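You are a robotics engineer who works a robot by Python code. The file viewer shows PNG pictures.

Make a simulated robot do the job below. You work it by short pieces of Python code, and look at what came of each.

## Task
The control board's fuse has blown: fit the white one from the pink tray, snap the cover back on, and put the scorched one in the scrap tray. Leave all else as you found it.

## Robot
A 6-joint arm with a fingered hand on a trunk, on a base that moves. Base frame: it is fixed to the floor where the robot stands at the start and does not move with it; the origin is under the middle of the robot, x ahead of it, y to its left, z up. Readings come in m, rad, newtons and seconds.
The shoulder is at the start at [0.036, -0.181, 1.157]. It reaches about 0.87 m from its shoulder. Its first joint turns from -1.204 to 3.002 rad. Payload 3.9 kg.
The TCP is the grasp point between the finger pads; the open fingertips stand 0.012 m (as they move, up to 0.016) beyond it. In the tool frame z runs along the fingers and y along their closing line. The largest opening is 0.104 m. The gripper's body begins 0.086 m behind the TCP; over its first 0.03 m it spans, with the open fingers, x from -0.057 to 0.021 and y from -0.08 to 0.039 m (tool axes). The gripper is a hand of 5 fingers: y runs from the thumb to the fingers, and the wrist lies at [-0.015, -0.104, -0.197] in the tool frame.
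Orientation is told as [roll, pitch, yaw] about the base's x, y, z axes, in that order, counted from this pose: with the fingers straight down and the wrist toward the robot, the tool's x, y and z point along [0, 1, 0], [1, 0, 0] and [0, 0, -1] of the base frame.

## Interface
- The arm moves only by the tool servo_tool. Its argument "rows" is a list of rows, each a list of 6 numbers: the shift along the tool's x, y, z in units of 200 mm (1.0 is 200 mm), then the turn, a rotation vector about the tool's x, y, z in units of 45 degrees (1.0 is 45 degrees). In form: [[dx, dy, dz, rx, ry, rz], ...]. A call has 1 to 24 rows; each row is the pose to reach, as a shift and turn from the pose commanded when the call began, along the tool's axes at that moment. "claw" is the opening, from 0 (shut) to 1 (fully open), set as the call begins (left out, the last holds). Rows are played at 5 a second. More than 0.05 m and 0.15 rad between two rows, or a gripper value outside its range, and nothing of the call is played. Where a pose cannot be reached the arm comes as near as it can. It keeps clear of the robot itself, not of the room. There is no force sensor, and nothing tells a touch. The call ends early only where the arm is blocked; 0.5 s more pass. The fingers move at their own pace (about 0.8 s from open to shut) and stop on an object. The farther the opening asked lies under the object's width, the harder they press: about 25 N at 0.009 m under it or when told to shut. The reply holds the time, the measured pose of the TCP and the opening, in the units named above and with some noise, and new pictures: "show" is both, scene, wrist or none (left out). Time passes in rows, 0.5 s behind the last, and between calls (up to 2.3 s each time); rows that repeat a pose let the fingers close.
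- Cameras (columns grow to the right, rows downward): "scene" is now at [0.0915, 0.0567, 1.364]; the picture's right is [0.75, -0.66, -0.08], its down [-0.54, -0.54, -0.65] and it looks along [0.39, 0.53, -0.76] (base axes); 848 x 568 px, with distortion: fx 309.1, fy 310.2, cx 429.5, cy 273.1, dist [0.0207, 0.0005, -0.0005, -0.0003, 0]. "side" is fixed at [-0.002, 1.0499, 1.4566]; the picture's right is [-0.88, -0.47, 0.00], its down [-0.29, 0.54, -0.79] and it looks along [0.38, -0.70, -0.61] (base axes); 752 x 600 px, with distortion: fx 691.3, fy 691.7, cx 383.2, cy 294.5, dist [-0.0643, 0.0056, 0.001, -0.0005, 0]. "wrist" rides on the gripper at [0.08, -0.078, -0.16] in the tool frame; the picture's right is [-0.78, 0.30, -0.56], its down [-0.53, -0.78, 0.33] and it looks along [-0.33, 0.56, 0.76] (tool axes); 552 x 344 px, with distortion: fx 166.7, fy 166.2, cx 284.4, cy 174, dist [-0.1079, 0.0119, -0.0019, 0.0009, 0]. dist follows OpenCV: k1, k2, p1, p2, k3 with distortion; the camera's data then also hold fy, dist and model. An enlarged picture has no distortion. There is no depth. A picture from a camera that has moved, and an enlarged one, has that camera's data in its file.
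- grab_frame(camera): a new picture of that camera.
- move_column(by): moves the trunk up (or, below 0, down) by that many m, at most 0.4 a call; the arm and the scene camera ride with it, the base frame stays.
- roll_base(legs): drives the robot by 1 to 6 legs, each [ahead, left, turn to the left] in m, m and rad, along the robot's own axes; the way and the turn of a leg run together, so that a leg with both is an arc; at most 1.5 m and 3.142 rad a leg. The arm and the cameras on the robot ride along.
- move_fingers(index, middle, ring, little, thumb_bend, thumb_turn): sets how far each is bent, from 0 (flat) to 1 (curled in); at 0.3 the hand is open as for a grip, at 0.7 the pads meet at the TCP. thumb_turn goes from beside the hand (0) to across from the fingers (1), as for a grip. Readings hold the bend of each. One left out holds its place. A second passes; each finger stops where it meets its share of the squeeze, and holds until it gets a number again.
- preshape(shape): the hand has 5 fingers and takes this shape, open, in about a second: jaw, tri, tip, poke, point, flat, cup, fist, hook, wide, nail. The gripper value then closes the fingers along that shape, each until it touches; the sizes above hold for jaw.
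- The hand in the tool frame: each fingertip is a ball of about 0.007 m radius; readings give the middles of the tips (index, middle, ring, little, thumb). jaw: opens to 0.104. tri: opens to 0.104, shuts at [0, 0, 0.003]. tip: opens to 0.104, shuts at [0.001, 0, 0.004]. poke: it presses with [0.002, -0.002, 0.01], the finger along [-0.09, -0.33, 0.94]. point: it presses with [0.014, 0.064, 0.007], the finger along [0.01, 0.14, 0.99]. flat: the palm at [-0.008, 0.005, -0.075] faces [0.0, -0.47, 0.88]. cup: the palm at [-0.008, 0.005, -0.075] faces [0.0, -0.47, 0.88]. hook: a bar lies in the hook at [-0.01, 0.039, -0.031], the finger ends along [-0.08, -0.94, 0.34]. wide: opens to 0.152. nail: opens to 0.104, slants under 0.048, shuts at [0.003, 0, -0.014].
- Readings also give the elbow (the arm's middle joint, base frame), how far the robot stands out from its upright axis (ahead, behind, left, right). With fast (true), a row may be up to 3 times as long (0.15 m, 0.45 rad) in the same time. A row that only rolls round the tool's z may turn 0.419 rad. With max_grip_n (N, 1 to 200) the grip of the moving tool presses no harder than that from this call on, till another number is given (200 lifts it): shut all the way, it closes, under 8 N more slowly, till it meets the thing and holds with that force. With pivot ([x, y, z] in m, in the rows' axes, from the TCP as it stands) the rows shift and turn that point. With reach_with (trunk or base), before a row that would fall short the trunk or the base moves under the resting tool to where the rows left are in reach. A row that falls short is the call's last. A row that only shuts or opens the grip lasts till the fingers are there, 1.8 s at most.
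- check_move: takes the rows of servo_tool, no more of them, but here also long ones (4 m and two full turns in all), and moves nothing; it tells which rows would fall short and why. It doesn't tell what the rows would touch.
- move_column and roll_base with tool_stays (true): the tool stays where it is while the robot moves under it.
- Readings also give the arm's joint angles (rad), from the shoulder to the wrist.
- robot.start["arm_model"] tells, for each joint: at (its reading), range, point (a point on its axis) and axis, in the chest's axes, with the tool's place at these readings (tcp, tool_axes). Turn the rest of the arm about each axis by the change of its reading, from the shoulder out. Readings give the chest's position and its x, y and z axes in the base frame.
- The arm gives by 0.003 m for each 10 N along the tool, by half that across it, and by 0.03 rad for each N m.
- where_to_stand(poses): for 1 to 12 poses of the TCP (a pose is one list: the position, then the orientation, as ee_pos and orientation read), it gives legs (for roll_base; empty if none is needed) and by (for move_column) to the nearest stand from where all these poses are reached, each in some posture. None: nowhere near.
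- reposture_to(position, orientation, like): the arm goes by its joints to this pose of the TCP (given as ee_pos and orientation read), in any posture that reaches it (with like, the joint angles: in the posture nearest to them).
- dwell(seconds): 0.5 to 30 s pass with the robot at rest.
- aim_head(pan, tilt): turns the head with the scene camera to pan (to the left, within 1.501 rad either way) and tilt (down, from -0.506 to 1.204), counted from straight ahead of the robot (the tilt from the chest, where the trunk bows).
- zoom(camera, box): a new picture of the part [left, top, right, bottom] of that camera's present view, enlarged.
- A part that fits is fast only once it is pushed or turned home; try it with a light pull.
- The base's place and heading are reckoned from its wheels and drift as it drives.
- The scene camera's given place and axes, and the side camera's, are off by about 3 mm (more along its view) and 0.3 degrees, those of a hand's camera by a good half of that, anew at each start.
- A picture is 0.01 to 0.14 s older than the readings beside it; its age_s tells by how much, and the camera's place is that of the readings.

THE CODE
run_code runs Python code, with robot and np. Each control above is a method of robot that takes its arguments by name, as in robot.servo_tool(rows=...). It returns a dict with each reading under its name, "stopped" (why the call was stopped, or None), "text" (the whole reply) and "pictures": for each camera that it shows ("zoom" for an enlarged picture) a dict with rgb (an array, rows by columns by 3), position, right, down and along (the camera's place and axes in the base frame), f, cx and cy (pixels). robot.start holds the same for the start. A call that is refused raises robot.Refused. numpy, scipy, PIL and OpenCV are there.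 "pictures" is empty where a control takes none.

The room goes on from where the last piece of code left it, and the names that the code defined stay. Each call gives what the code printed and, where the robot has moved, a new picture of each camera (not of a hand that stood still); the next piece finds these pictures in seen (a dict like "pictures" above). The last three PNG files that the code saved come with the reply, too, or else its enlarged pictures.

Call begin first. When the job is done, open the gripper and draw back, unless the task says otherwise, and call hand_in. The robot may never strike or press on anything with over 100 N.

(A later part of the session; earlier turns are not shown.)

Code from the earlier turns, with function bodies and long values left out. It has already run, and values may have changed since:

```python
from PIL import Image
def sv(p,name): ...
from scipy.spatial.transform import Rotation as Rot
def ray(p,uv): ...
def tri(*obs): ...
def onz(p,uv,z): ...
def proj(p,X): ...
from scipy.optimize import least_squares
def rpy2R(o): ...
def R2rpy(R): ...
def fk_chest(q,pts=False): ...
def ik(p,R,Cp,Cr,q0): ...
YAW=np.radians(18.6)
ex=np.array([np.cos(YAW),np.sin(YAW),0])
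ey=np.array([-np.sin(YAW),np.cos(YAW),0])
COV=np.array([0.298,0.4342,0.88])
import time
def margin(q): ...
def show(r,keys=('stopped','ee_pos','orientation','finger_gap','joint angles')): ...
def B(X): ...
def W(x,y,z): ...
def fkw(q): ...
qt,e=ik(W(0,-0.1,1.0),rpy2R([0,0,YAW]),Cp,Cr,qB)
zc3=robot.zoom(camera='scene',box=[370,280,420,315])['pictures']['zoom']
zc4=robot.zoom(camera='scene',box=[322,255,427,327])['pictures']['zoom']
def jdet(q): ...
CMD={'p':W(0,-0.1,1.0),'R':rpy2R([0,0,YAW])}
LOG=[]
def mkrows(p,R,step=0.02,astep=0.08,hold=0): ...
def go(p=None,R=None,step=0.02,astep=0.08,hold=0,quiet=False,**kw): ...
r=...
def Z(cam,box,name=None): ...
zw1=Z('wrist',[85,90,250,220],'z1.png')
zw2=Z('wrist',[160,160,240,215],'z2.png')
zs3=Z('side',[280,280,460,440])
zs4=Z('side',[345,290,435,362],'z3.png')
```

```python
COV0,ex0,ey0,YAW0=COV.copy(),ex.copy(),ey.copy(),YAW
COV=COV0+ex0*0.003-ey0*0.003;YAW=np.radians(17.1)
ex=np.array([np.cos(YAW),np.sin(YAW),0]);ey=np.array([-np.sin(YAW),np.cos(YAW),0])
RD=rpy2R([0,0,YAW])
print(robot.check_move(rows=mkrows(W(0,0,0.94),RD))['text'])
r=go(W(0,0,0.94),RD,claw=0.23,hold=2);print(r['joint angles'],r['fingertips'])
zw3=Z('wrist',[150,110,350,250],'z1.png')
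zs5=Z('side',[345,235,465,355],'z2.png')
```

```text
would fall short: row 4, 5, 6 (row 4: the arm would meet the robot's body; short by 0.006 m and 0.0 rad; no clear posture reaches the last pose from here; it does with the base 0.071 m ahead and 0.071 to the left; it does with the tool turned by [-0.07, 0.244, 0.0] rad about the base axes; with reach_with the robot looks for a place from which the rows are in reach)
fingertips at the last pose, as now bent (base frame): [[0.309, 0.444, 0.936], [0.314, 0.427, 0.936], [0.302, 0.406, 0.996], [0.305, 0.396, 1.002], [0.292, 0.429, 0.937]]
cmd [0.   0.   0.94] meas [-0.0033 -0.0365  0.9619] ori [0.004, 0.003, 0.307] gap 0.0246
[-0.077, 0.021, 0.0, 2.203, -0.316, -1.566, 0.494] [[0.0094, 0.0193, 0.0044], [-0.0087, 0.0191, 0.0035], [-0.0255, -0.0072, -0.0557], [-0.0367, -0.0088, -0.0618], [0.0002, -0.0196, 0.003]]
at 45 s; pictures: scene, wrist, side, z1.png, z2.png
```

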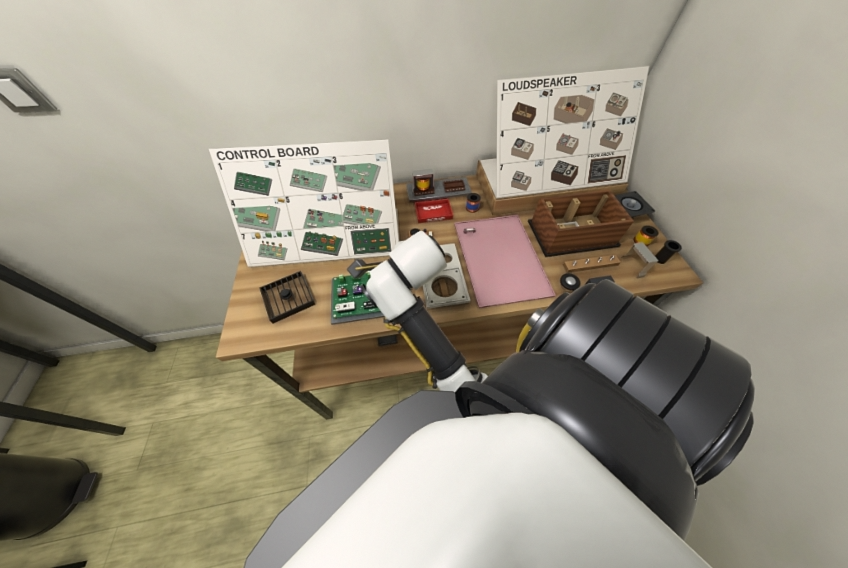

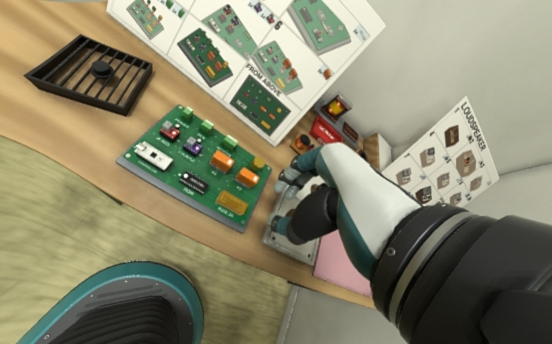

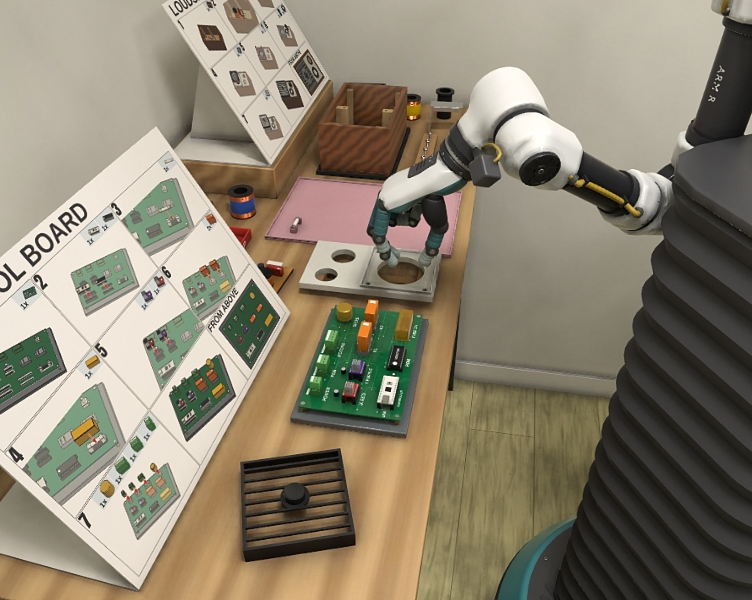

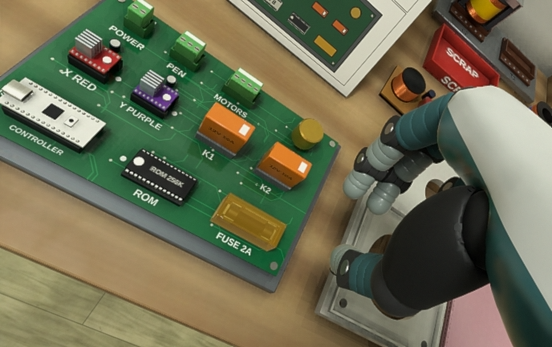

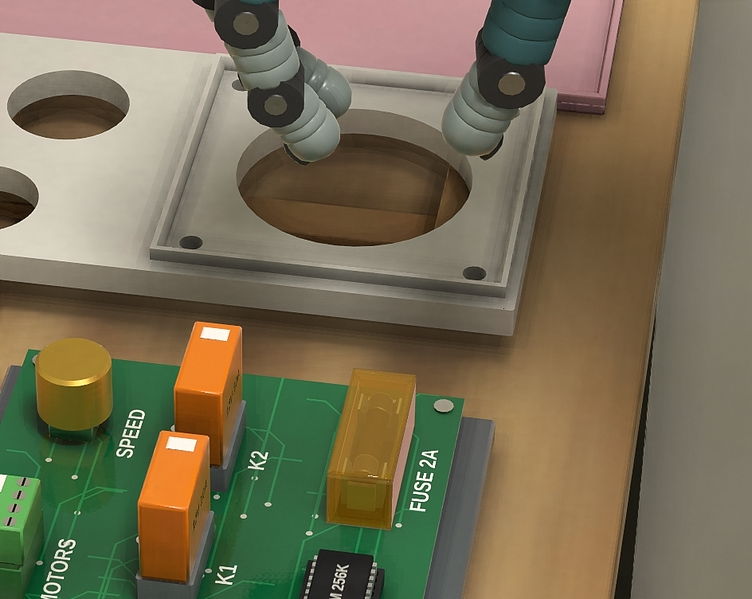

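```python
print(r['text'])
bx,by,bth=r['robot x, y, heading'];Rz0=Rot.from_euler('z',bth).as_matrix()
Cp_l=Rz0.T@(np.array(r['chest position'])-np.array([bx,by,0]));Cr_l=Rz0.T@np.array(r['chest axes']).T
print('elbow local',Rz0.T@(np.array(r['elbow'])-np.array([bx,by,0])), 'base in board',B([bx,by,0]),bth-YAW)
qc=np.array(r['joint angles'])
res=[];t0=time.time()
for dist in (0.44,0.47,0.50,0.53):
   for lat in (-0.2,-0.1,-0.05,0,0.05,0.1,0.15,0.2):
    for dth in (0.3,0.45,0.6,0.75,0.9,1.05,1.2):
     b=COV-ex*dist+ey*lat;b[2]=0;th=YAW+dth
     Rz=Rot.from_euler('z',th).as_matrix()
     ms=[];qs=[];q=qc
     for n,X,R in (('cov',W(0,0,0.878),RD),('covup',W(0,0,0.94),RD),('mid',W(0.11,-0.12,0.94),RD),('spup',W(0.215,-0.245,0.92),RD),('sp',W(0.215,-0.245,0.86),RD),('sc',W(0.32,-0.15,0.89),Rot.from_rotvec(-ey*0.3).as_matrix()@RD)):
        q,e=ik(X,R,b+Rz@Cp_l,Rz@Cr_l,q);ms.append(margin(q) if e<1e-3 else -e);qs.append(q)
        if e>1e-3 or qs[0][1]<0.08: break
     if len(ms)==6:
        el=Cp_l+Cr_l@fk_chest(qs[0],True)[2][3]
        res.append((min(ms[:5]),dist,lat,dth,np.round(ms,2),qs,el,np.round([jdet(q) for q in qs],2)))
res.sort(key=lambda r:-r[0]);print(time.time()-t0)
for x in res[:16]: print(x[1:5],np.round(x[5][0],2),np.round(x[5][4],2),x[6],x[7])
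```

```text
time_s: 45.5
ee_pos: [0.3094, 0.3965, 0.9619]
orientation: [0.004, 0.003, 0.307]
finger_gap: 0.0246
shape: tri
bend: [0.61, 0.61, 0.95, 0.96, 0.61, 1.0]
fingertips: [[0.0094, 0.0193, 0.0044], [-0.0087, 0.0191, 0.0035], [-0.0255, -0.0072, -0.0557], [-0.0367, -0.0088, -0.0618], [0.0002, -0.0196, 0.003]]
joint angles: [-0.077, 0.021, 0.0, 2.203, -0.316, -1.566, 0.494]
elbow: [0.0061, 0.1836, 1.0112]
out of reach, approached as far as the arm can: row 4 (row 4: the arm would meet the robot's body; short by 0.006 m and 0.0 rad)
joints allow a turn about the tool's z of: [0.0, -2.443]
trunk travel left (down, up): [-0.443, 0.014]
robot x, y, heading: [-0.1501, 0.2926, 0.887]
stands out: [0.422, 0.3, 0.288, 0.354]
chest position: [-0.1657, 0.2662, 1.341]
chest axes: [[0.6348, 0.7727, -0.0007], [-0.7727, 0.6348, 0.0022], [0.0021, -0.0008, 1.0]]
head pan, tilt: [-0.749, 0.949]
elbow local [ 0.0142 -0.1899  1.0112] base in board [-0.473  -0.0007  0.    ] 0.5885486979089696
15.783666849136353
(0.53, 0.05, 0.6, array([ 0.6 ,  0.49,  0.77,  1.02,  0.76, -0.01])) [-0.07  0.19  0.    1.86 -0.19 -1.27  0.67] [ 0.42  0.74  0.    0.8   0.59 -0.75  0.14] [ 0.0142 -0.2468  1.016 ] [-1.92 -1.57 -1.4  -1.39 -1.09  0.  ]
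(0.53, -0.05, 0.75, array([0.48, 0.49, 0.71, 1.08, 1.06, 0.37])) [ 0.    0.08  0.    1.79 -0.36 -1.32  0.77] [ 0.15  0.78  0.    1.1   0.45 -0.81  0.58] [ 0.0378 -0.2105  1.0123] [-2.19 -1.87 -1.45 -1.32 -1.43 -0.3 ]
(0.53, 0, 0.75, array([0.63, 0.47, 0.68, 1.09, 1.02, 0.43])) [-0.12  0.23  0.    1.89 -0.23 -1.32  0.84] [ 0.08  0.87  0.    1.06  0.59 -0.73  0.52] [-0.0004 -0.2598  1.0189] [-1.84 -1.46 -0.87 -0.99 -1.17 -0.33]
(0.5, 0.1, 0.45, array([ 0.53,  0.45,  0.76,  0.98,  0.7 , -0.01])) [-0.09  0.13  0.    1.91 -0.17 -1.24  0.5 ] [ 0.54  0.65  0.    0.74  0.58 -0.77 -0.04] [ 0.0071 -0.2245  1.0124] [-1.83 -1.51 -1.6  -1.58 -1.1  -0.  ]
(0.53, -0.1, 0.9, array([0.55, 0.44, 0.65, 0.85, 1.04, 0.62])) [-0.01  0.14  0.    1.79 -0.37 -1.37  0.93] [-0.11  0.91  0.    1.23  0.45 -0.78  0.9 ] [ 0.0326 -0.2305  1.0141] [-2.19 -1.83 -1.06 -0.73 -1.19 -0.73]
(0.53, 0.1, 0.6, array([ 0.59,  0.43,  0.77,  0.91,  0.57, -0.02])) [-0.19  0.38  0.    1.92 -0.06 -1.23  0.77] [ 0.5   0.79  0.    0.6   0.75 -0.69 -0.08] [-0.0202 -0.3063  1.0348] [-1.59 -1.17 -0.92 -1.11 -0.6  -0.  ]
(0.5, 0.05, 0.6, array([0.55, 0.41, 0.65, 1.12, 1.02, 0.56])) [-0.14  0.14  0.    1.94 -0.24 -1.28  0.66] [ 0.19  0.79  0.    1.05  0.58 -0.77  0.33] [-0.0099 -0.2303  1.0136] [-1.74 -1.4  -1.11 -1.3  -1.36 -0.59]
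(0.53, -0.2, 1.05, array([0.52, 0.41, 0.58, 0.75, 0.97, 0.62])) [ 0.11  0.12  0.    1.64 -0.44 -1.42  1.05] [-0.19  0.92  0.    1.31  0.36 -0.86  1.15] [ 0.0741 -0.2223  1.0188] [-2.61 -2.28 -1.35 -0.6  -1.23 -0.86]
(0.47, 0.15, 0.3, array([ 0.49,  0.41,  0.77,  0.88,  0.54, -0.01])) [-0.11  0.09  0.    1.95 -0.12 -1.23  0.34] [ 0.7   0.57  0.    0.58  0.59 -0.75 -0.26] [ 0.002  -0.2111  1.011 ] [-1.77 -1.45 -1.79 -1.63 -0.79  0.  ]
(0.5, 0, 0.75, array([0.56, 0.39, 0.57, 0.83, 1.03, 0.79])) [-0.18  0.17  0.    1.96 -0.3  -1.32  0.82] [-0.12  0.93  0.    1.24  0.56 -0.71  0.72] [-0.0213 -0.2387  1.0157] [-1.7  -1.33 -0.57 -0.65 -1.11 -0.92]
(0.47, 0.1, 0.45, array([0.48, 0.36, 0.64, 1.06, 0.98, 0.61])) [-0.17  0.08  0.    1.99 -0.21 -1.24  0.49] [ 0.32  0.7   0.    1.01  0.59 -0.81  0.13] [-0.0194 -0.2102  1.012 ] [-1.64 -1.32 -1.3  -1.59 -1.5  -0.73]
(0.5, 0.1, 0.6, array([0.51, 0.34, 0.66, 1.14, 0.91, 0.5 ])) [-0.26  0.35  0.    2.   -0.11 -1.24  0.78] [ 0.2   0.86  0.    0.95  0.75 -0.71  0.19] [-0.045  -0.295   1.0337] [-1.43 -1.01 -0.51 -1.05 -1.08 -0.42]
(0.47, 0.05, 0.6, array([0.48, 0.33, 0.54, 1.04, 1.16, 0.86])) [-0.22  0.08  0.    2.01 -0.3  -1.27  0.65] [ 0.01  0.84  0.    1.24  0.57 -0.77  0.5 ] [-0.0337 -0.2098  1.0134] [-1.58 -1.24 -0.83 -1.03 -1.33 -1.09]
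(0.47, 0, 0.75, array([0.49, 0.33, 0.47, 0.38, 0.84, 1.01])) [-0.24  0.09  0.    2.02 -0.36 -1.32  0.8 ] [-0.31  0.99  0.    1.39  0.5  -0.68  0.93] [-0.0418 -0.2129  1.0148] [-1.57 -1.21 -0.24 -0.   -0.93 -1.17]
(0.47, 0.15, 0.45, array([0.48, 0.31, 0.67, 1.07, 0.83, 0.5 ])) [-0.27  0.3   0.    2.03 -0.07 -1.2   0.62] [ 0.37  0.77  0.    0.86  0.74 -0.76 -0.04] [-0.0486 -0.281   1.0296] [-1.39 -1.   -0.87 -1.34 -1.15 -0.46]
(0.47, 0.2, 0.45, array([ 0.47,  0.29,  0.68,  0.89,  0.49, -0.01])) [-0.4   0.55  0.    2.05  0.06 -1.1   0.79] [ 0.57  0.81  0.    0.53  0.91 -0.72 -0.38] [-0.0755 -0.3561  1.071 ] [-1.08 -0.57 -0.33 -1.05 -0.42 -0.  ]
at 45 s; pictures: none, as the robot has not moved
```

```python
r=robot.roll_base(legs=[[0.0,0.062,0.0],[0,0,0.07]]);print(r['text'])
def sync(n=3):
    rs=[robot.dwell(seconds=0.5) for _ in range(n)]
    CMD['p']=np.mean([x['ee_pos'] for x in rs],0);CMD['R']=rpy2R(np.mean([x['orientation'] for x in rs],0));return rs[-1]
r=sync()
bx,by,bth=r['robot x, y, heading'];print('base in board',B([bx,by,0]),bth-YAW,B(CMD['p']))
def chk(p,R=None):
    R=RD if R is None else R
    return robot.check_move(rows=mkrows(p,R,step=0.04,astep=0.12))['text'].split('\n')[0]
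for n,X in (('covup',W(0,0,0.94)),('cov',W(0,0,0.875)),('cov+',W(-0.01,0.02,0.875)),('sp',W(0.215,-0.245,0.86)),('spup',W(0.215,-0.245,0.93)),('sc',W(0.33,-0.15,0.89)),('park',W(0.12,-0.26,0.862))): print(n,chk(X))
```

```text
time_s: 47.3
ee_pos: [0.256, 0.4655, 0.9632]
orientation: [0.004, 0.003, 0.376]
finger_gap: 0.0246
shape: tri
bend: [0.61, 0.61, 0.95, 0.96, 0.61, 1.0]
fingertips: [[0.0094, 0.0193, 0.0044], [-0.0087, 0.0191, 0.0035], [-0.0255, -0.0072, -0.0557], [-0.0367, -0.0088, -0.0618], [0.0002, -0.0196, 0.003]]
joint angles: [-0.079, 0.023, 0.0, 2.204, -0.314, -1.567, 0.496]
elbow: [-0.0344, 0.2318, 1.0096]
trunk travel left (down, up): [-0.444, 0.013]
robot x, y, heading: [-0.1966, 0.3305, 0.951]
stands out: [0.422, 0.304, 0.284, 0.356]
chest position: [-0.2111, 0.3048, 1.3418]
chest axes: [[0.5814, 0.8136, -0.0006], [-0.8136, 0.5814, 0.0031], [0.0028, -0.0013, 1.0]]
head pan, tilt: [-0.749, 0.949]
base in board [-0.5062  0.0492  0.    ] 0.6525486979089696 [-0.0342  0.0468  0.9612]
covup every row is in reach
cov every row is in reach
cov+ every row is in reach
sp every row is in reach
spup every row is in reach
sc would fall short: row 11 (row 11: the arm is stretched; short by 0.029 m and 0.0 rad; the last pose is in reach with the trunk moved by -0.2 m; with reach_with the robot looks for a place from which the rows are in reach)
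park every row is in reach
at 49 s; pictures: scene, wrist, side
```

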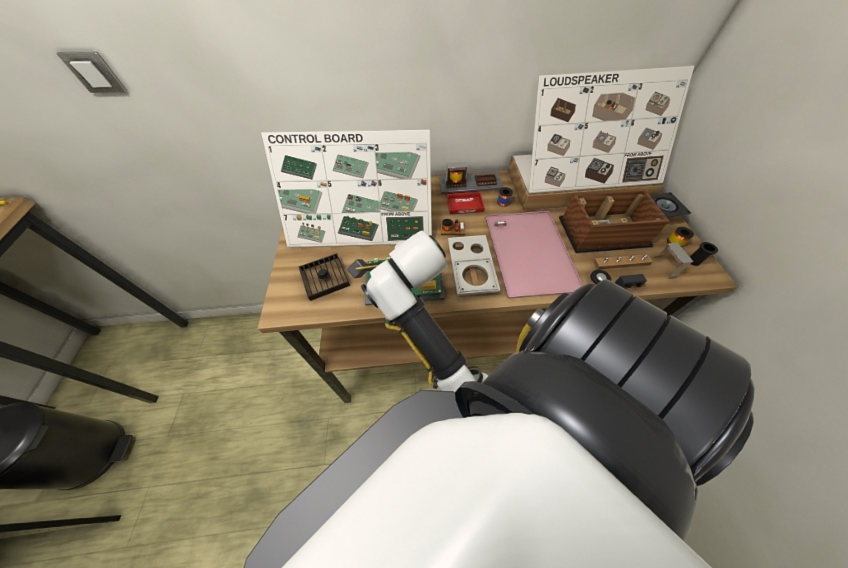

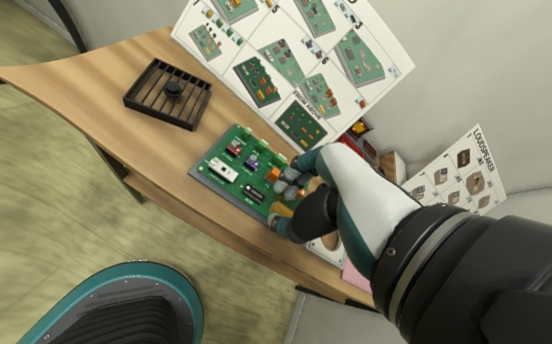

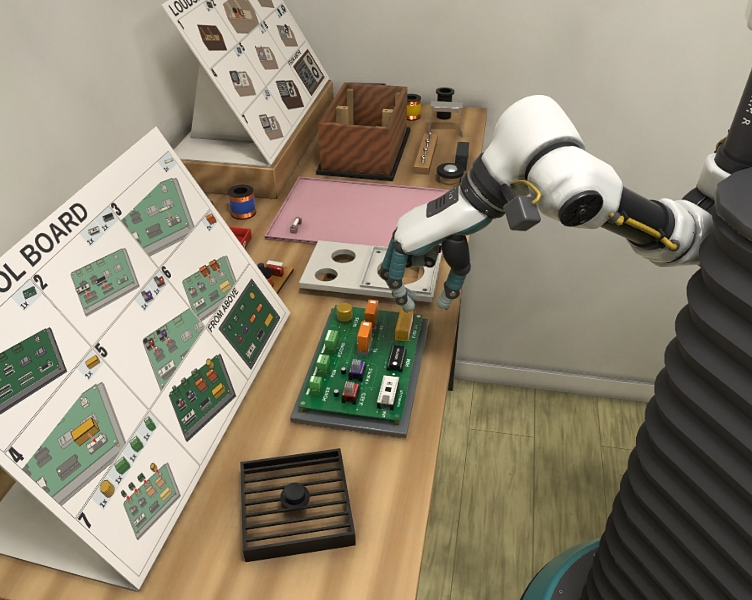

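```python
r=go(W(0,0,0.93),RD,hold=2);print(r['joint angles'])
from scipy import ndimage as ndi
def blob(p,uv,rad=10,thr=None):
    im=np.asarray(p['rgb']).astype(float);g=np.minimum(im[...,0],im[...,2])
    u,v=int(round(uv[0])),int(round(uv[1]));rad=int(rad)
    if u-rad<0 or v-rad<0 or u+rad>=g.shape[1] or v+rad>=g.shape[0]: return None
    w=g[v-rad:v+rad+1,u-rad:u+rad+1];bg=np.median(w);mx=np.percentile(w,99.7)
    if mx-bg<35: return None
    m=w>(bg+mx)/2;lab,n=ndi.label(m)
    best=None
    for i in range(1,n+1):
        mm=lab==i
        if mm[0].any() or mm[-1].any() or mm[:,0].any() or mm[:,-1].any(): continue
        mm2=ndi.binary_dilation(mm);c=ndi.center_of_mass(np.clip(w-bg,0,None)*mm2);d=np.hypot(c[0]-rad,c[1]-rad)
        if best is None or d<best[0]: best=(d,np.array([u-rad+c[1],v-rad+c[0]]),mm.sum())
    return None if best is None else best[1]
SCR=np.array([[-0.015,-0.030,0.0005],[0.095,-0.030,0.0005],[0.095,0.150,0.0005],[-0.015,0.150,0.0005]])
def Tb(O,yaw):
    return np.array([O[0],O[1],0.870]),Rot.from_euler('z',yaw).as_matrix()
def toboard(p,O,Rb):
    q=dict(p);q['position']=Rb.T@(np.array(p['position'])-O)
    for k in ('right','down','along'): q[k]=Rb.T@np.array(p[k])
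    return q
def adj(p,x):
    q=dict(p);Rr=Rot.from_rotvec(x[3:]).as_matrix();q['position']=Rr@np.array(p['position'])+x[:3]
    for k in ('right','down','along'): q[k]=Rr@np.array(p[k])
    return q
def pnp(obs,sp=0.005,sr=(0.004,0.004,0.02),spx=0.7):
    def f(x):
        o=[ (proj(adj(p,x),X)-np.array(uv))/spx for p,X,uv in obs]
        return np.r_[np.concatenate(o),x[:3]/sp,x[3:]/np.array(sr)]
    s=least_squares(f,np.zeros(6),loss='soft_l1',x_scale=1e-3);return s.x,s.fun[:-6].reshape(-1,2)*spx
O_r,R_r=Tb(COV,YAW)
b4=toboard(zc4,O_r,R_r);b3=toboard(zc3,O_r,R_r)
obs=[(b4,X,blob(zc4,uv,13)) for X,uv in zip(SCR,((688,397),(648,115),(106,188),(101,482)))]
print([o[2] for o in obs])
obs=[o if o[2] is not None else (o[0],o[1],uv) for o,uv in zip(obs,((688,397),(648,115),(106,188),(101,482)))]
x,res_=pnp(obs);print(x,res_)
b4=adj(b4,x);b3=adj(b3,x)
for n,uv in dict(a=(278,269),b=(547,231),c=(557,319),d=(286,357)).items(): print(n,onz(b3,uv,0.0165))
print('screw',onz(b3,blob(zc3,(625,401),24),0.0005))
for uv in ((315,421),(258,309),(309,236),(271,213),(305,166),(133,207)): print(uv,onz(b3,blob(zc3,uv,10),0))
zw3=Z('wrist',[190,130,330,250],'z1.png')
zs5=Z('side',[355,260,455,350],'z2.png')
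```

```text
cmd [0.   0.   0.93] meas [-0.      0.0016  0.9305] ori [0.0, 0.002, 0.295] gap 0.0246
[-0.154, 0.276, 0.0, 2.11, -0.161, -1.466, 0.744]
[array([688.0771, 396.0603]), array([647.634 , 114.3344]), array([105.6155, 187.703 ]), array([101.4516, 481.8455])]
[ 0.0052  0.0015  0.0009  0.0012  0.0005 -0.0007] [[ 0.056  -0.0141]
 [-0.0162  0.1182]
 [-0.1336  0.0241]
 [ 0.0692 -0.1356]]
a [0.0084 0.0211 0.0165]
b [ 0.0083 -0.0215  0.0165]
c [-0.008  -0.0212  0.0165]
d [-0.0078  0.0212  0.0165]
screw [-0.0149 -0.03    0.0005]
(315, 421) [-0.0102  0.0189  0.    ]
(258, 309) [0.0118 0.026  0.    ]
(309, 236) [0.0241 0.0168 0.    ]
(271, 213) [0.0295 0.0225 0.    ]
(305, 166) [0.0377 0.0163 0.    ]
(133, 207) [0.0344 0.0445 0.    ]
at 50 s; pictures: scene, wrist, side, z1.png, z2.png
```

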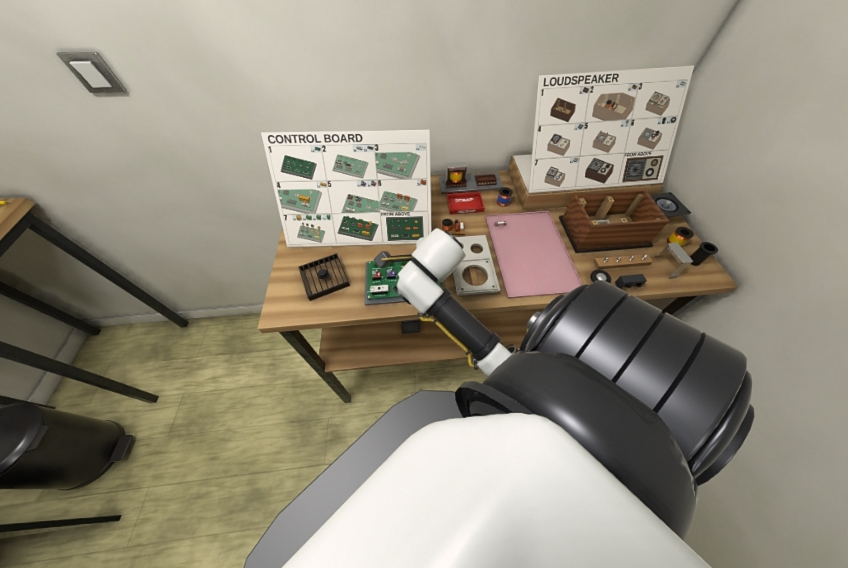

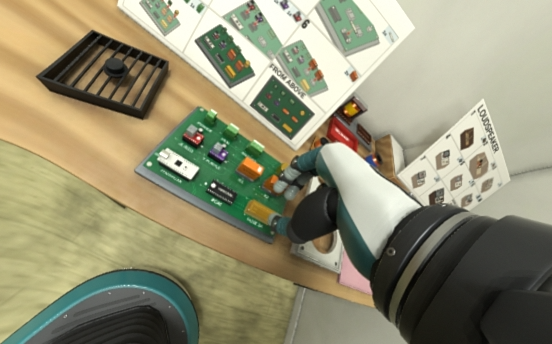

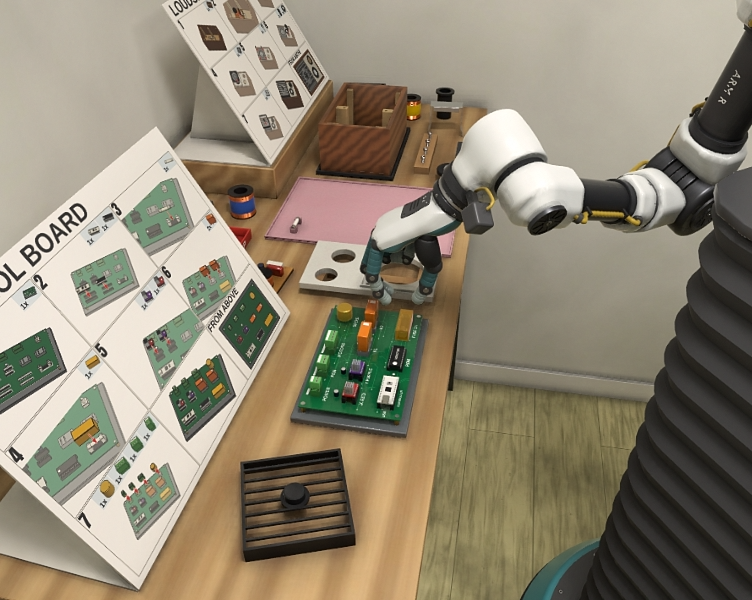

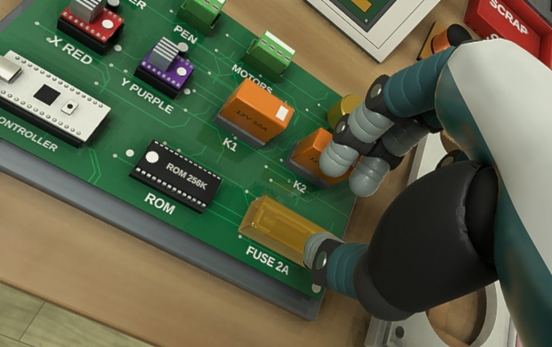

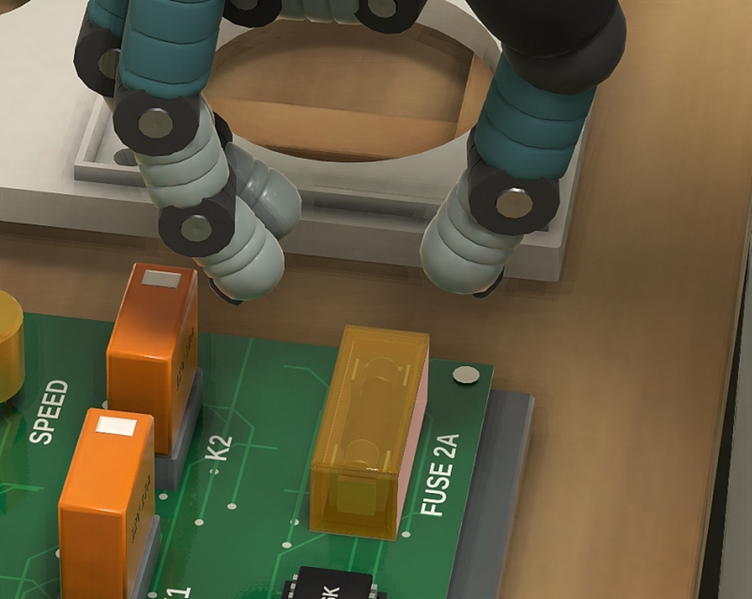

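```python
dots4=[(305,424),(222,363),(111,352),(213,307),(333,291),(508,301),(528,312),(501,350),(343,245),(330,208),(329,177),(236,210),(534,157),(478,195),(528,284),(532,407),(320,409),(437,297)]
LM=[s for s in SCR]
for uv in dots4:
    c=blob(zc4,uv,6)
    if c is not None: LM.append(onz(b4,c,0))
LM=np.array(LM);print(len(LM))
def register(ps,x0=np.zeros(6),rad_mm=2.2,it=2,verbose=True):
    # ps: pictures (same camera pose), already in nominal board frame
    x=x0
    for k in range(it):
        obs=[]
        for p in ps:
            pa=adj(p,x)
            for i,X in enumerate(LM):
                s=p['f']/((X-pa['position'])@pa['along'])/1000
                uv=proj(pa,X);c=blob(p,uv,max(4,s*(4.5 if i<4 else rad_mm)))
                if c is not None and np.linalg.norm(c-uv)<s*(2.0 if k==0 else 0.5)+0.5: obs.append((p,X,c))
        x,res_=pnp(obs)
    if verbose: print('n',len(obs),'x',x,'rms px',np.sqrt((res_**2).mean()).round(2))
    return x
O_s,R_s=Tb(COV0,YAW0)
s3=toboard(zs3,O_s,R_s)
x,res_=pnp([(s3,SCR[0],(557,135)),(s3,SCR[2],(125,460)),(s3,SCR[3],(477,508))]);print(x,res_)
XS=register([s3,toboard(zs4,O_s,R_s)],x)
def SB(p): return adj(toboard(p,O_s,R_s),XS)
for uv in ((464,156),(569,168),(530,343),(420,331)): print('cover top',onz(SB(zs4),uv,0.0165))
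zw4=Z('wrist',[130,95,300,245],'z1.png')
w3=toboard(zw3,O_r,R_r);w4=toboard(zw4,O_r,R_r)
print([proj(w4,X) for X in SCR],proj(w3,LM[-2]))
```

```text
21
[-0.0015  0.0005 -0.0008  0.001   0.0026  0.0052] [[ 0.1494  0.0914]
 [-0.0873  0.3036]
 [-0.0308 -0.3945]]
n 23 x [-0.0015 -0.0004 -0.0012 -0.0012 -0.0006  0.0068] rms px 0.49
cover top [ 0.0081 -0.0219  0.0165]
cover top [-0.0086 -0.0218  0.0165]
cover top [-0.0088  0.0211  0.0165]
cover top [0.008  0.0213 0.0165]
[array([411.783 , 299.7422]), array([453.2611, 180.1888]), array([261.8651,  45.731 ]), array([140.6695, 159.8523])] [126.2905 152.2955]
at 50 s; pictures: z1.png
```

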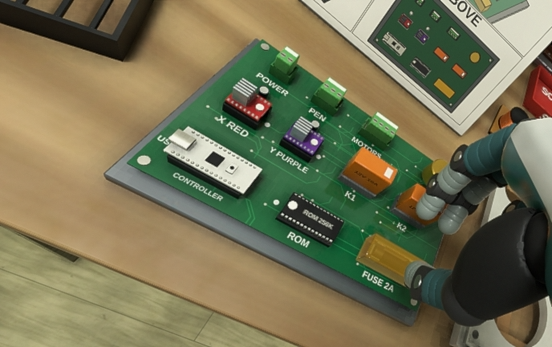

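```python
x,res_=pnp([(w4,SCR[2],(264,46)),(w4,SCR[3],(144,160)),(w3,LM[-2],(129,153))],sr=(0.003,0.003,0.01));print(x,res_)
XW=register([w3,w4],x)
def circ(p,X,rad): 
    return proj(p,X),p['f']*rad/((X-p['position'])@p['along'])
wa=adj(w3,XW);sa=SB(zs5)
for n,uw,us in (('index',(333,164),(246,262)),('middle',(363,184),(266,206)),('thumb',(322,246),(460,254))):
    print(n,*tri((wa,uw),(sa,us)))
def tips_nom(r,X=None):
    R=rpy2R(r['orientation']);T=[R_r.T@(np.array(r['ee_pos'])+R@np.array(t)-O_r) for t in r['fingertips']]
    if X is not None: T=[Rot.from_rotvec(X[3:]).as_matrix()@t+X[:3] for t in T]
    return np.array(T)
print(tips_nom(r)[[0,1,4]]);print(tips_nom(r,XW)[[0,1,4]])
from PIL import ImageDraw
def overlay(p,pa,balls=(),lines=(),name='o.png',scale=1.5):
    im=Image.fromarray(np.asarray(p['rgb']).astype(np.uint8));im=im.resize((int(im.width*scale),int(im.height*scale)),Image.BICUBIC);d=ImageDraw.Draw(im)
    for X,rad in balls:
        c,rr=circ(pa,np.array(X),rad);c=(c+0.5)*scale-0.5;rr*=scale;d.ellipse([c[0]-rr,c[1]-rr,c[0]+rr,c[1]+rr],outline=(255,0,0))
    for L in lines:
        pts=[tuple((proj(pa,X)+0.5)*scale-0.5) for X in L];d.line(pts,fill=(0,255,255))
    im.save(name)
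def boxlines(c,h,R=np.eye(3)):
    c=np.array(c);P=lambda a,b,d:c+R@(np.array([a,b,d])*h)
    L=[[P(-1,-1,z),P(1,-1,z),P(1,1,z),P(-1,1,z),P(-1,-1,z)] for z in (-1,1)]
    return L+[[P(a,b,-1),P(a,b,1)] for a in (-1,1) for b in (-1,1)]
CH=np.array([0.0082,0.0213,0.00825])
T=tips_nom(r,XW)[[0,1,4]]
overlay(zw3,wa,[(t,0.007) for t in T]+[(l,0.001) for l in LM],boxlines([0,0,0.00825],CH),'o1.png',2)
overlay(zs5,sa,[(t,0.007) for t in T]+[(l,0.001) for l in LM],boxlines([0,0,0.00825],CH),'o2.png',1.3)
```

```text
[-0.0003  0.0011 -0.0001 -0.0003  0.0004  0.0016] [[ 0.0791  0.317 ]
 [-0.3244  0.1178]
 [ 0.2028 -0.3182]]
n 37 x [ 0.0002  0.0011 -0.0009  0.0005 -0.      0.0053] rms px 0.24
index [0.0225 0.0088 0.0534] [0.0004 0.0004]
middle [ 0.0219 -0.0089  0.0536] [0.0002 0.0002]
thumb [-0.016   0.0023  0.0566] [0.0008 0.0008]
[[ 0.0193  0.0109  0.0561]
 [ 0.019  -0.0072  0.057 ]
 [-0.0196  0.0018  0.0575]]
[[ 0.0194  0.0121  0.0552]
 [ 0.0192 -0.006   0.056 ]
 [-0.0195  0.0028  0.0566]]
at 50 s; pictures: o1.png, o2.png
```

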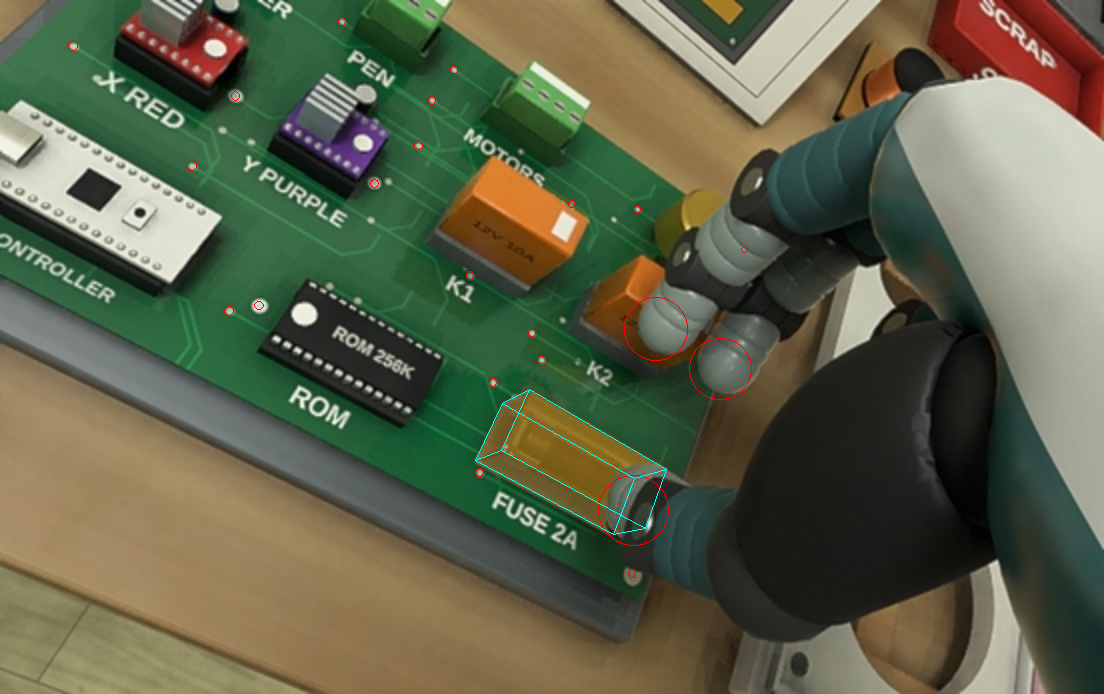

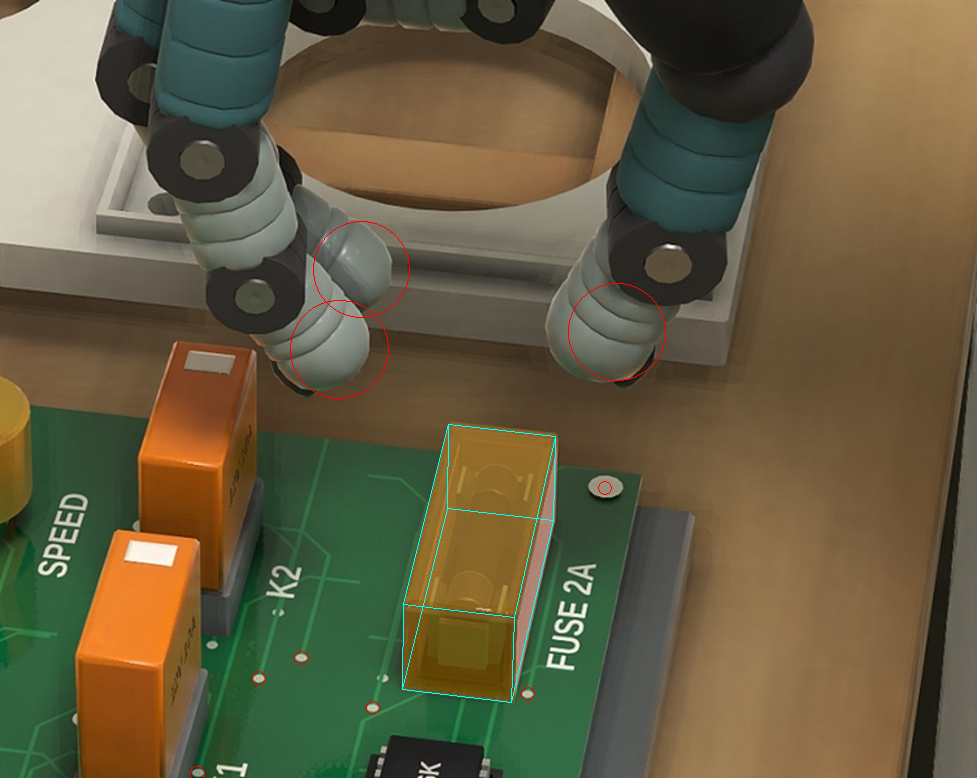

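```python
for a_,b_ in (((155,414),(188,68)),((124,513),(12,88)),((90,408),(184,11))): print('K1 top',*tri((sa,a_),(b3,b_)))
print('K2 top',onz(sa,(196,268),0.033),onz(sa,(168,354),0.033))
WBOX=[200,140,320,250];SBOX=[360,280,450,352]
def look(wbox=None,sbox=None,reg=True,save=True):
    global zw,zs,wa,sa,XW
    zw=Z('wrist',wbox or WBOX,'w.png' if save else None);zs=Z('side',sbox or SBOX,'s.png' if save else None);sa=SB(zs)
    w=toboard(zw,O_r,R_r)
    if reg:
        zl=toboard(Z('wrist',[110,85,310,245]),O_r,R_r)
        XW=register([w,zl],XW)
    wa=adj(w,XW)
r=go(W(-0.004,0,0.902),step=0.01,claw=0.205,hold=2);print(r['fingertips'])
look()
```

```text
K1 top [0.0366 0.0311 0.0334] [0.0006 0.0006]
K1 top [0.0373 0.0589 0.033 ] [0.0009 0.0009]
K1 top [0.0487 0.0309 0.0326] [0.0001 0.0001]
K2 top [ 0.0367 -0.0138  0.033 ] [0.0371 0.0132 0.033 ]
cmd [-0.004 -0.     0.902] meas [-0.004  -0.0018  0.9025] ori [0.0, -0.003, 0.296] gap 0.0217
[[0.0085, 0.0183, 0.0043], [-0.0081, 0.0156, 0.0037], [-0.0246, -0.0075, -0.055], [-0.0362, -0.0079, -0.0616], [0.0001, -0.0189, 0.003]]
n 28 x [0.0022 0.001  0.0003 0.0001 0.0001 0.0048] rms px 0.09
at 52 s; pictures: scene, wrist, side, w.png, s.png
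```

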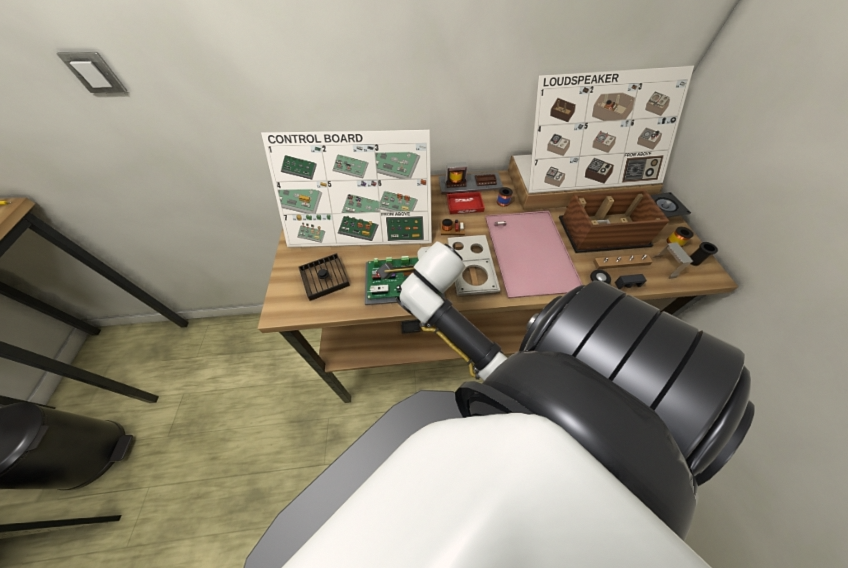

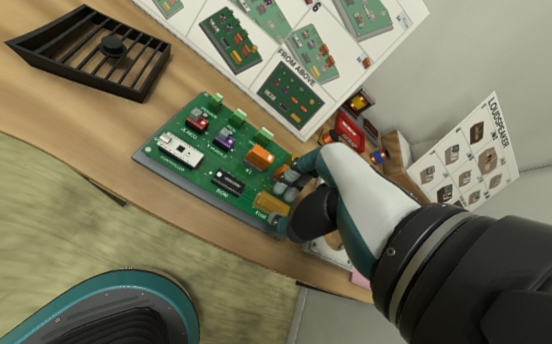

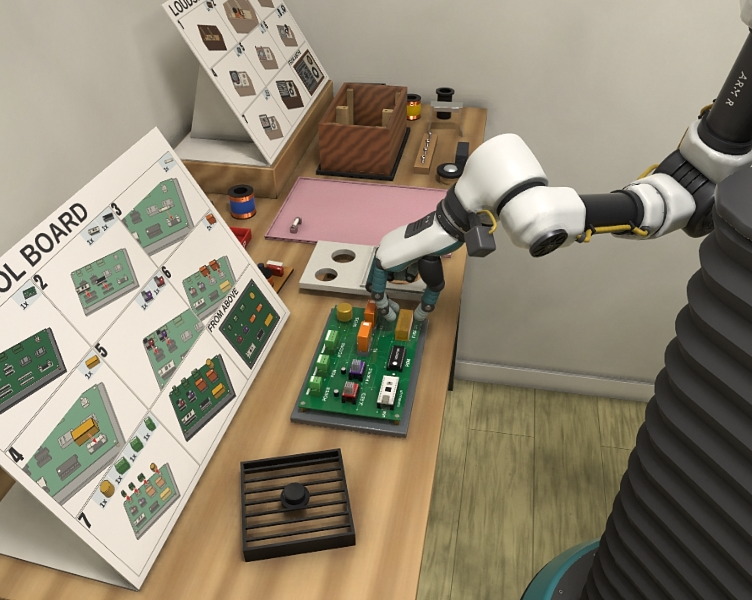

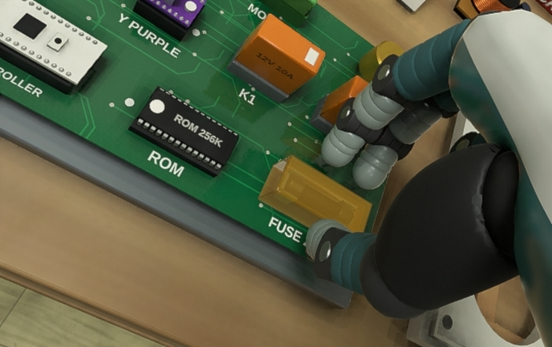

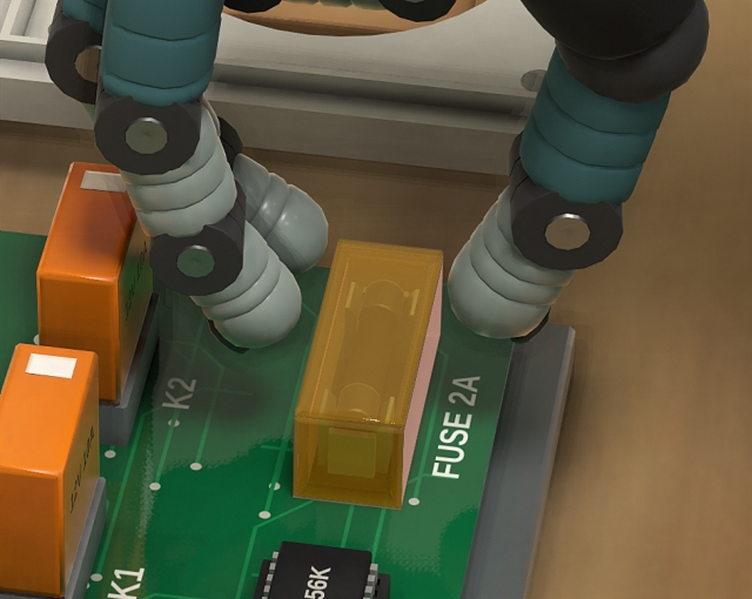

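```python
for n,uw,us in (('index',(338,151),(260,306)),('middle',(369,173),(288,234)),('thumb',(324,238),(494,293)),('DIP pin',(345,113),(195,260)),('PIP pin',(387,66),(146,134)),('thumb pin',(325,250),(567,231))):
    print(n,*tri((wa,uw),(sa,us)))
print(tips_nom(r,XW)[[0,1,4]])
```

```text
index [0.0163 0.0062 0.0248] [0.0004 0.0004]
middle [ 0.0146 -0.01    0.0263] [0.0004 0.0004]
thumb [-0.0192 -0.0007  0.0265] [0.0001 0.0001]
DIP pin [0.0244 0.0154 0.0395] [0.0001 0.0001]
PIP pin [0.0316 0.0192 0.0666] [0.001 0.001]
thumb pin [-0.0305  0.0076  0.0469] [0.0002 0.0002]
[[ 0.0165  0.0077  0.0285]
 [ 0.0139 -0.0089  0.0291]
 [-0.0207 -0.0008  0.0297]]
at 52 s; pictures: none, as the robot has not moved
```

```python
r=go(W(-0.003,0.0015,0.902),hold=1)
r=go(W(-0.003,0.0015,0.887),step=0.004,hold=2);print(r['fingertips'])
look(save=False);sv(zs,'s0.png')
r=go(claw=0.0,max_grip_n=18,hold=5);print(r['fingertips'],r['bend'])
look()
```

```text
cmd [-0.003   0.0015  0.902 ] meas [-0.0037 -0.      0.9029] ori [0.0, -0.001, 0.294] gap 0.0218
cmd [-0.003   0.0015  0.887 ] meas [-0.0026  0.0006  0.8891] ori [0.0, -0.003, 0.296] gap 0.0232
[[0.0085, 0.0183, 0.0043], [-0.0089, 0.0205, 0.0052], [-0.0246, -0.0075, -0.055], [-0.0362, -0.0079, -0.0616], [0.0001, -0.0189, 0.003]]
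n 27 x [ 0.0006  0.001   0.0016 -0.0003  0.001   0.0058] rms px 0.09
cmd [-0.003   0.0015  0.887 ] meas [-0.0027  0.0004  0.8877] ori [0.0, -0.001, 0.296] gap 0.0119
[[0.0086, 0.0117, 0.004], [-0.0094, 0.0134, 0.0027], [-0.0251, -0.0066, -0.0648], [-0.0366, -0.0066, -0.0687], [-0.0003, -0.0138, 0.0023]] [0.66, 0.66, 1.0, 1.0, 0.65, 1.0]
n 27 x [ 0.0006 -0.0003 -0.0007  0.0009 -0.0002  0.005 ] rms px 0.08
at 56 s; pictures: scene, wrist, side, s0.png, w.png, s.png
```

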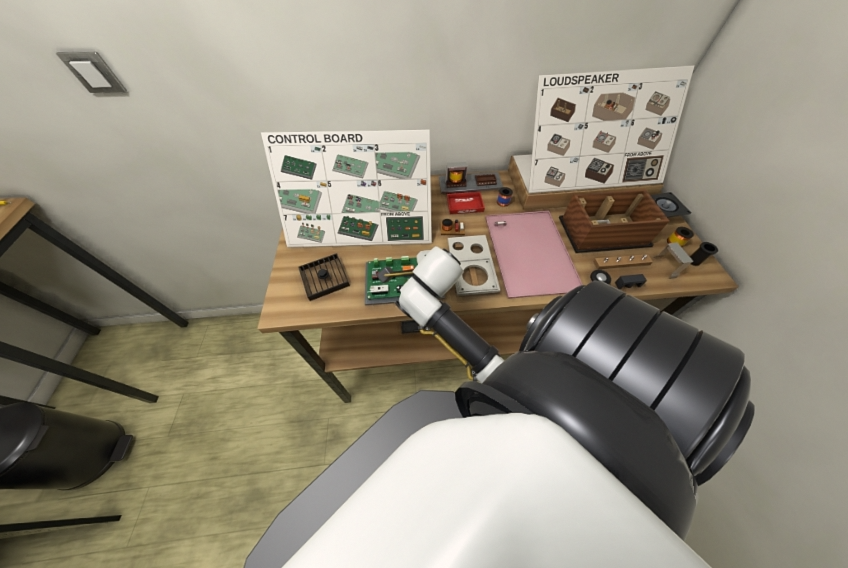

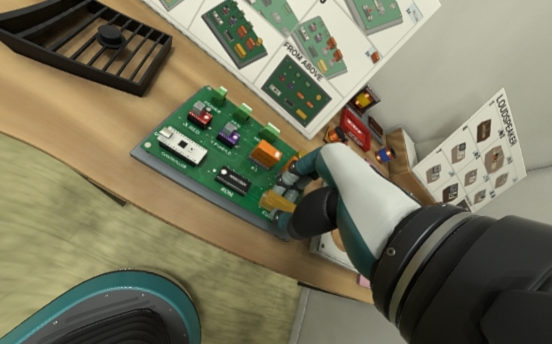

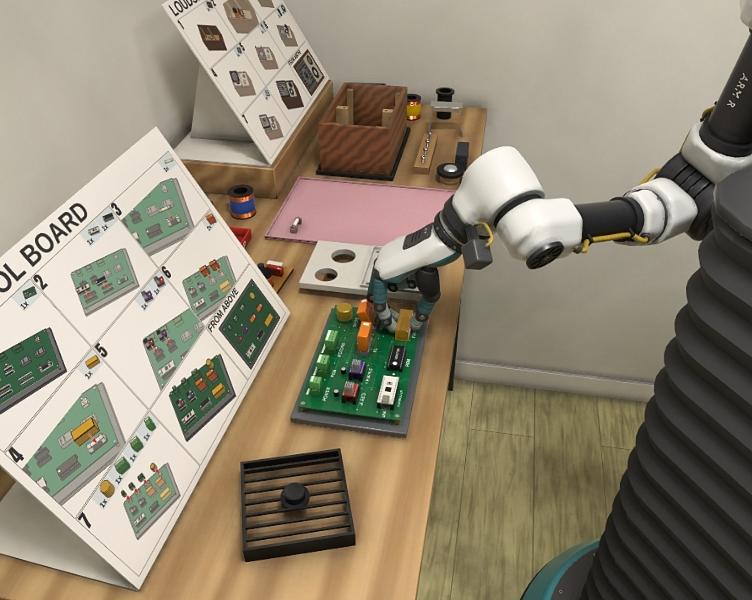

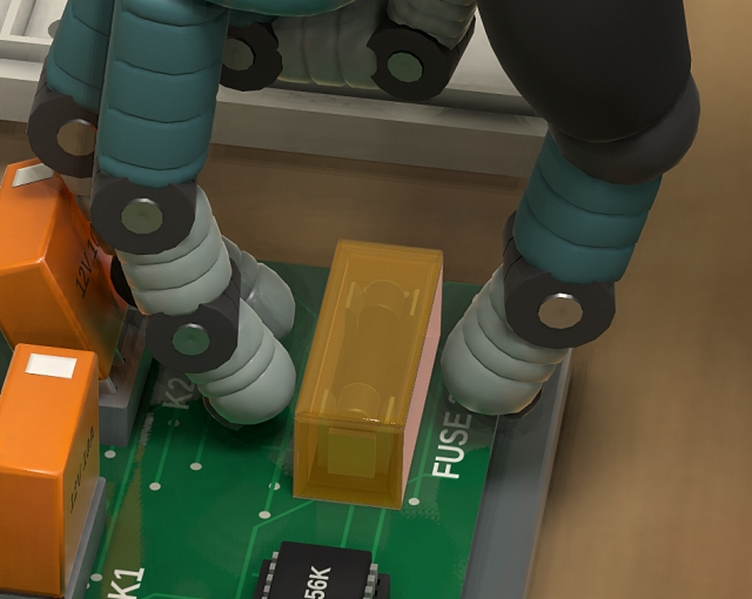

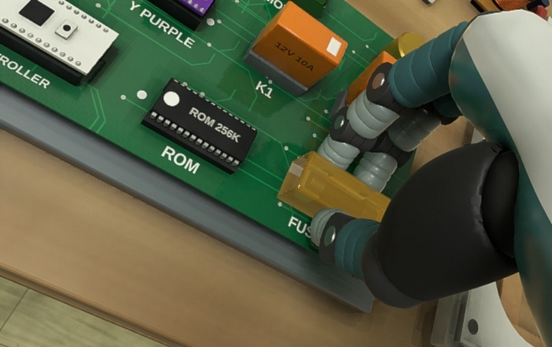

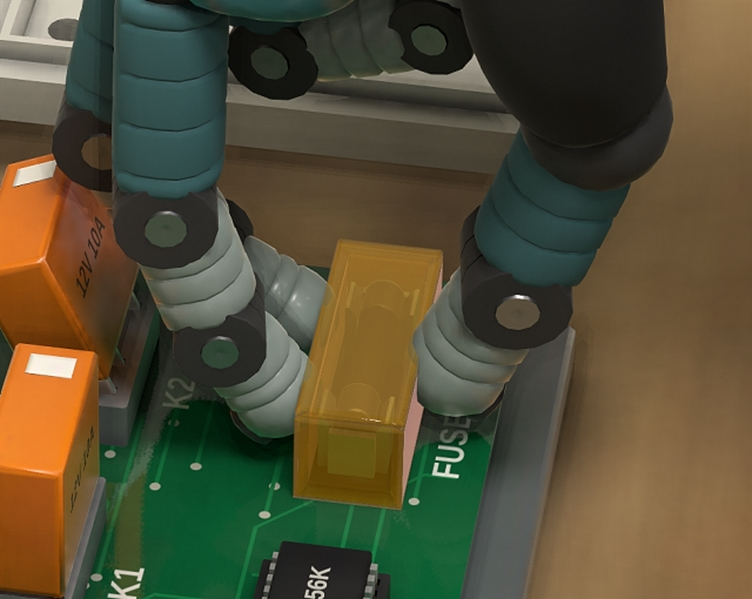

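```python
zk1=Z('side',[345,288,400,338],'z1.png')
zk2=Z('wrist',[255,135,320,190],'z2.png')
```

```text
at 56 s; pictures: z1.png, z2.png
```

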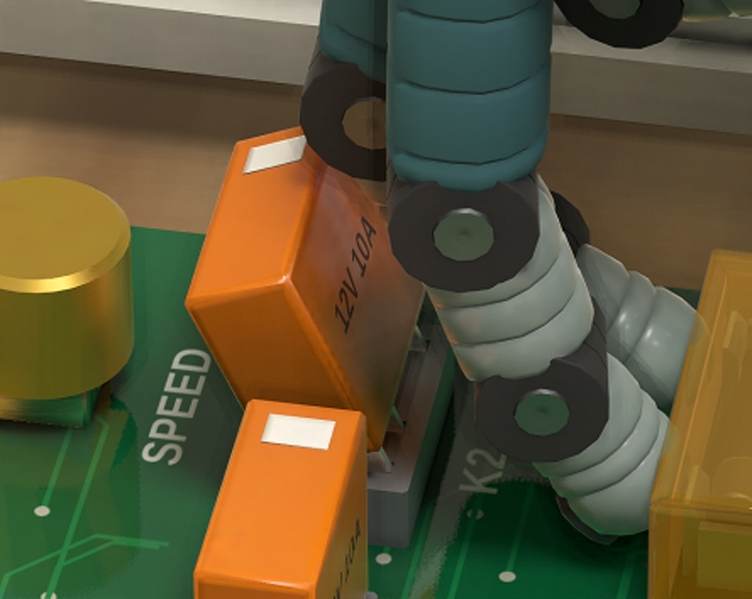

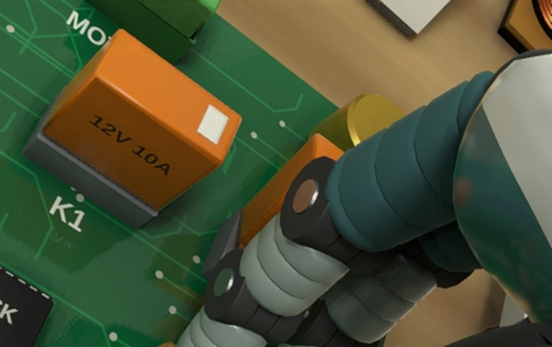

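```python
GC=dict(p=CMD['p'].copy(),r=r)
r=go(W(-0.003,0.0015,0.895),step=0.001,hold=2);print(r['fingertips'])
look(save=False);sv(zs,'s0.png')
```

```text
cmd [-0.003   0.0015  0.895 ] meas [-0.0039  0.0013  0.8965] ori [-0.001, 0.003, 0.297] gap 0.0115
[[0.0086, 0.0117, 0.004], [-0.0094, 0.0134, 0.0027], [-0.0252, -0.0034, -0.0655], [-0.037, -0.0055, -0.071], [-0.0003, -0.0138, 0.0023]]
n 29 x [ 0.0014  0.0001 -0.0003 -0.0005  0.0004  0.005 ] rms px 0.1
at 58 s; pictures: scene, wrist, side, s0.png
```

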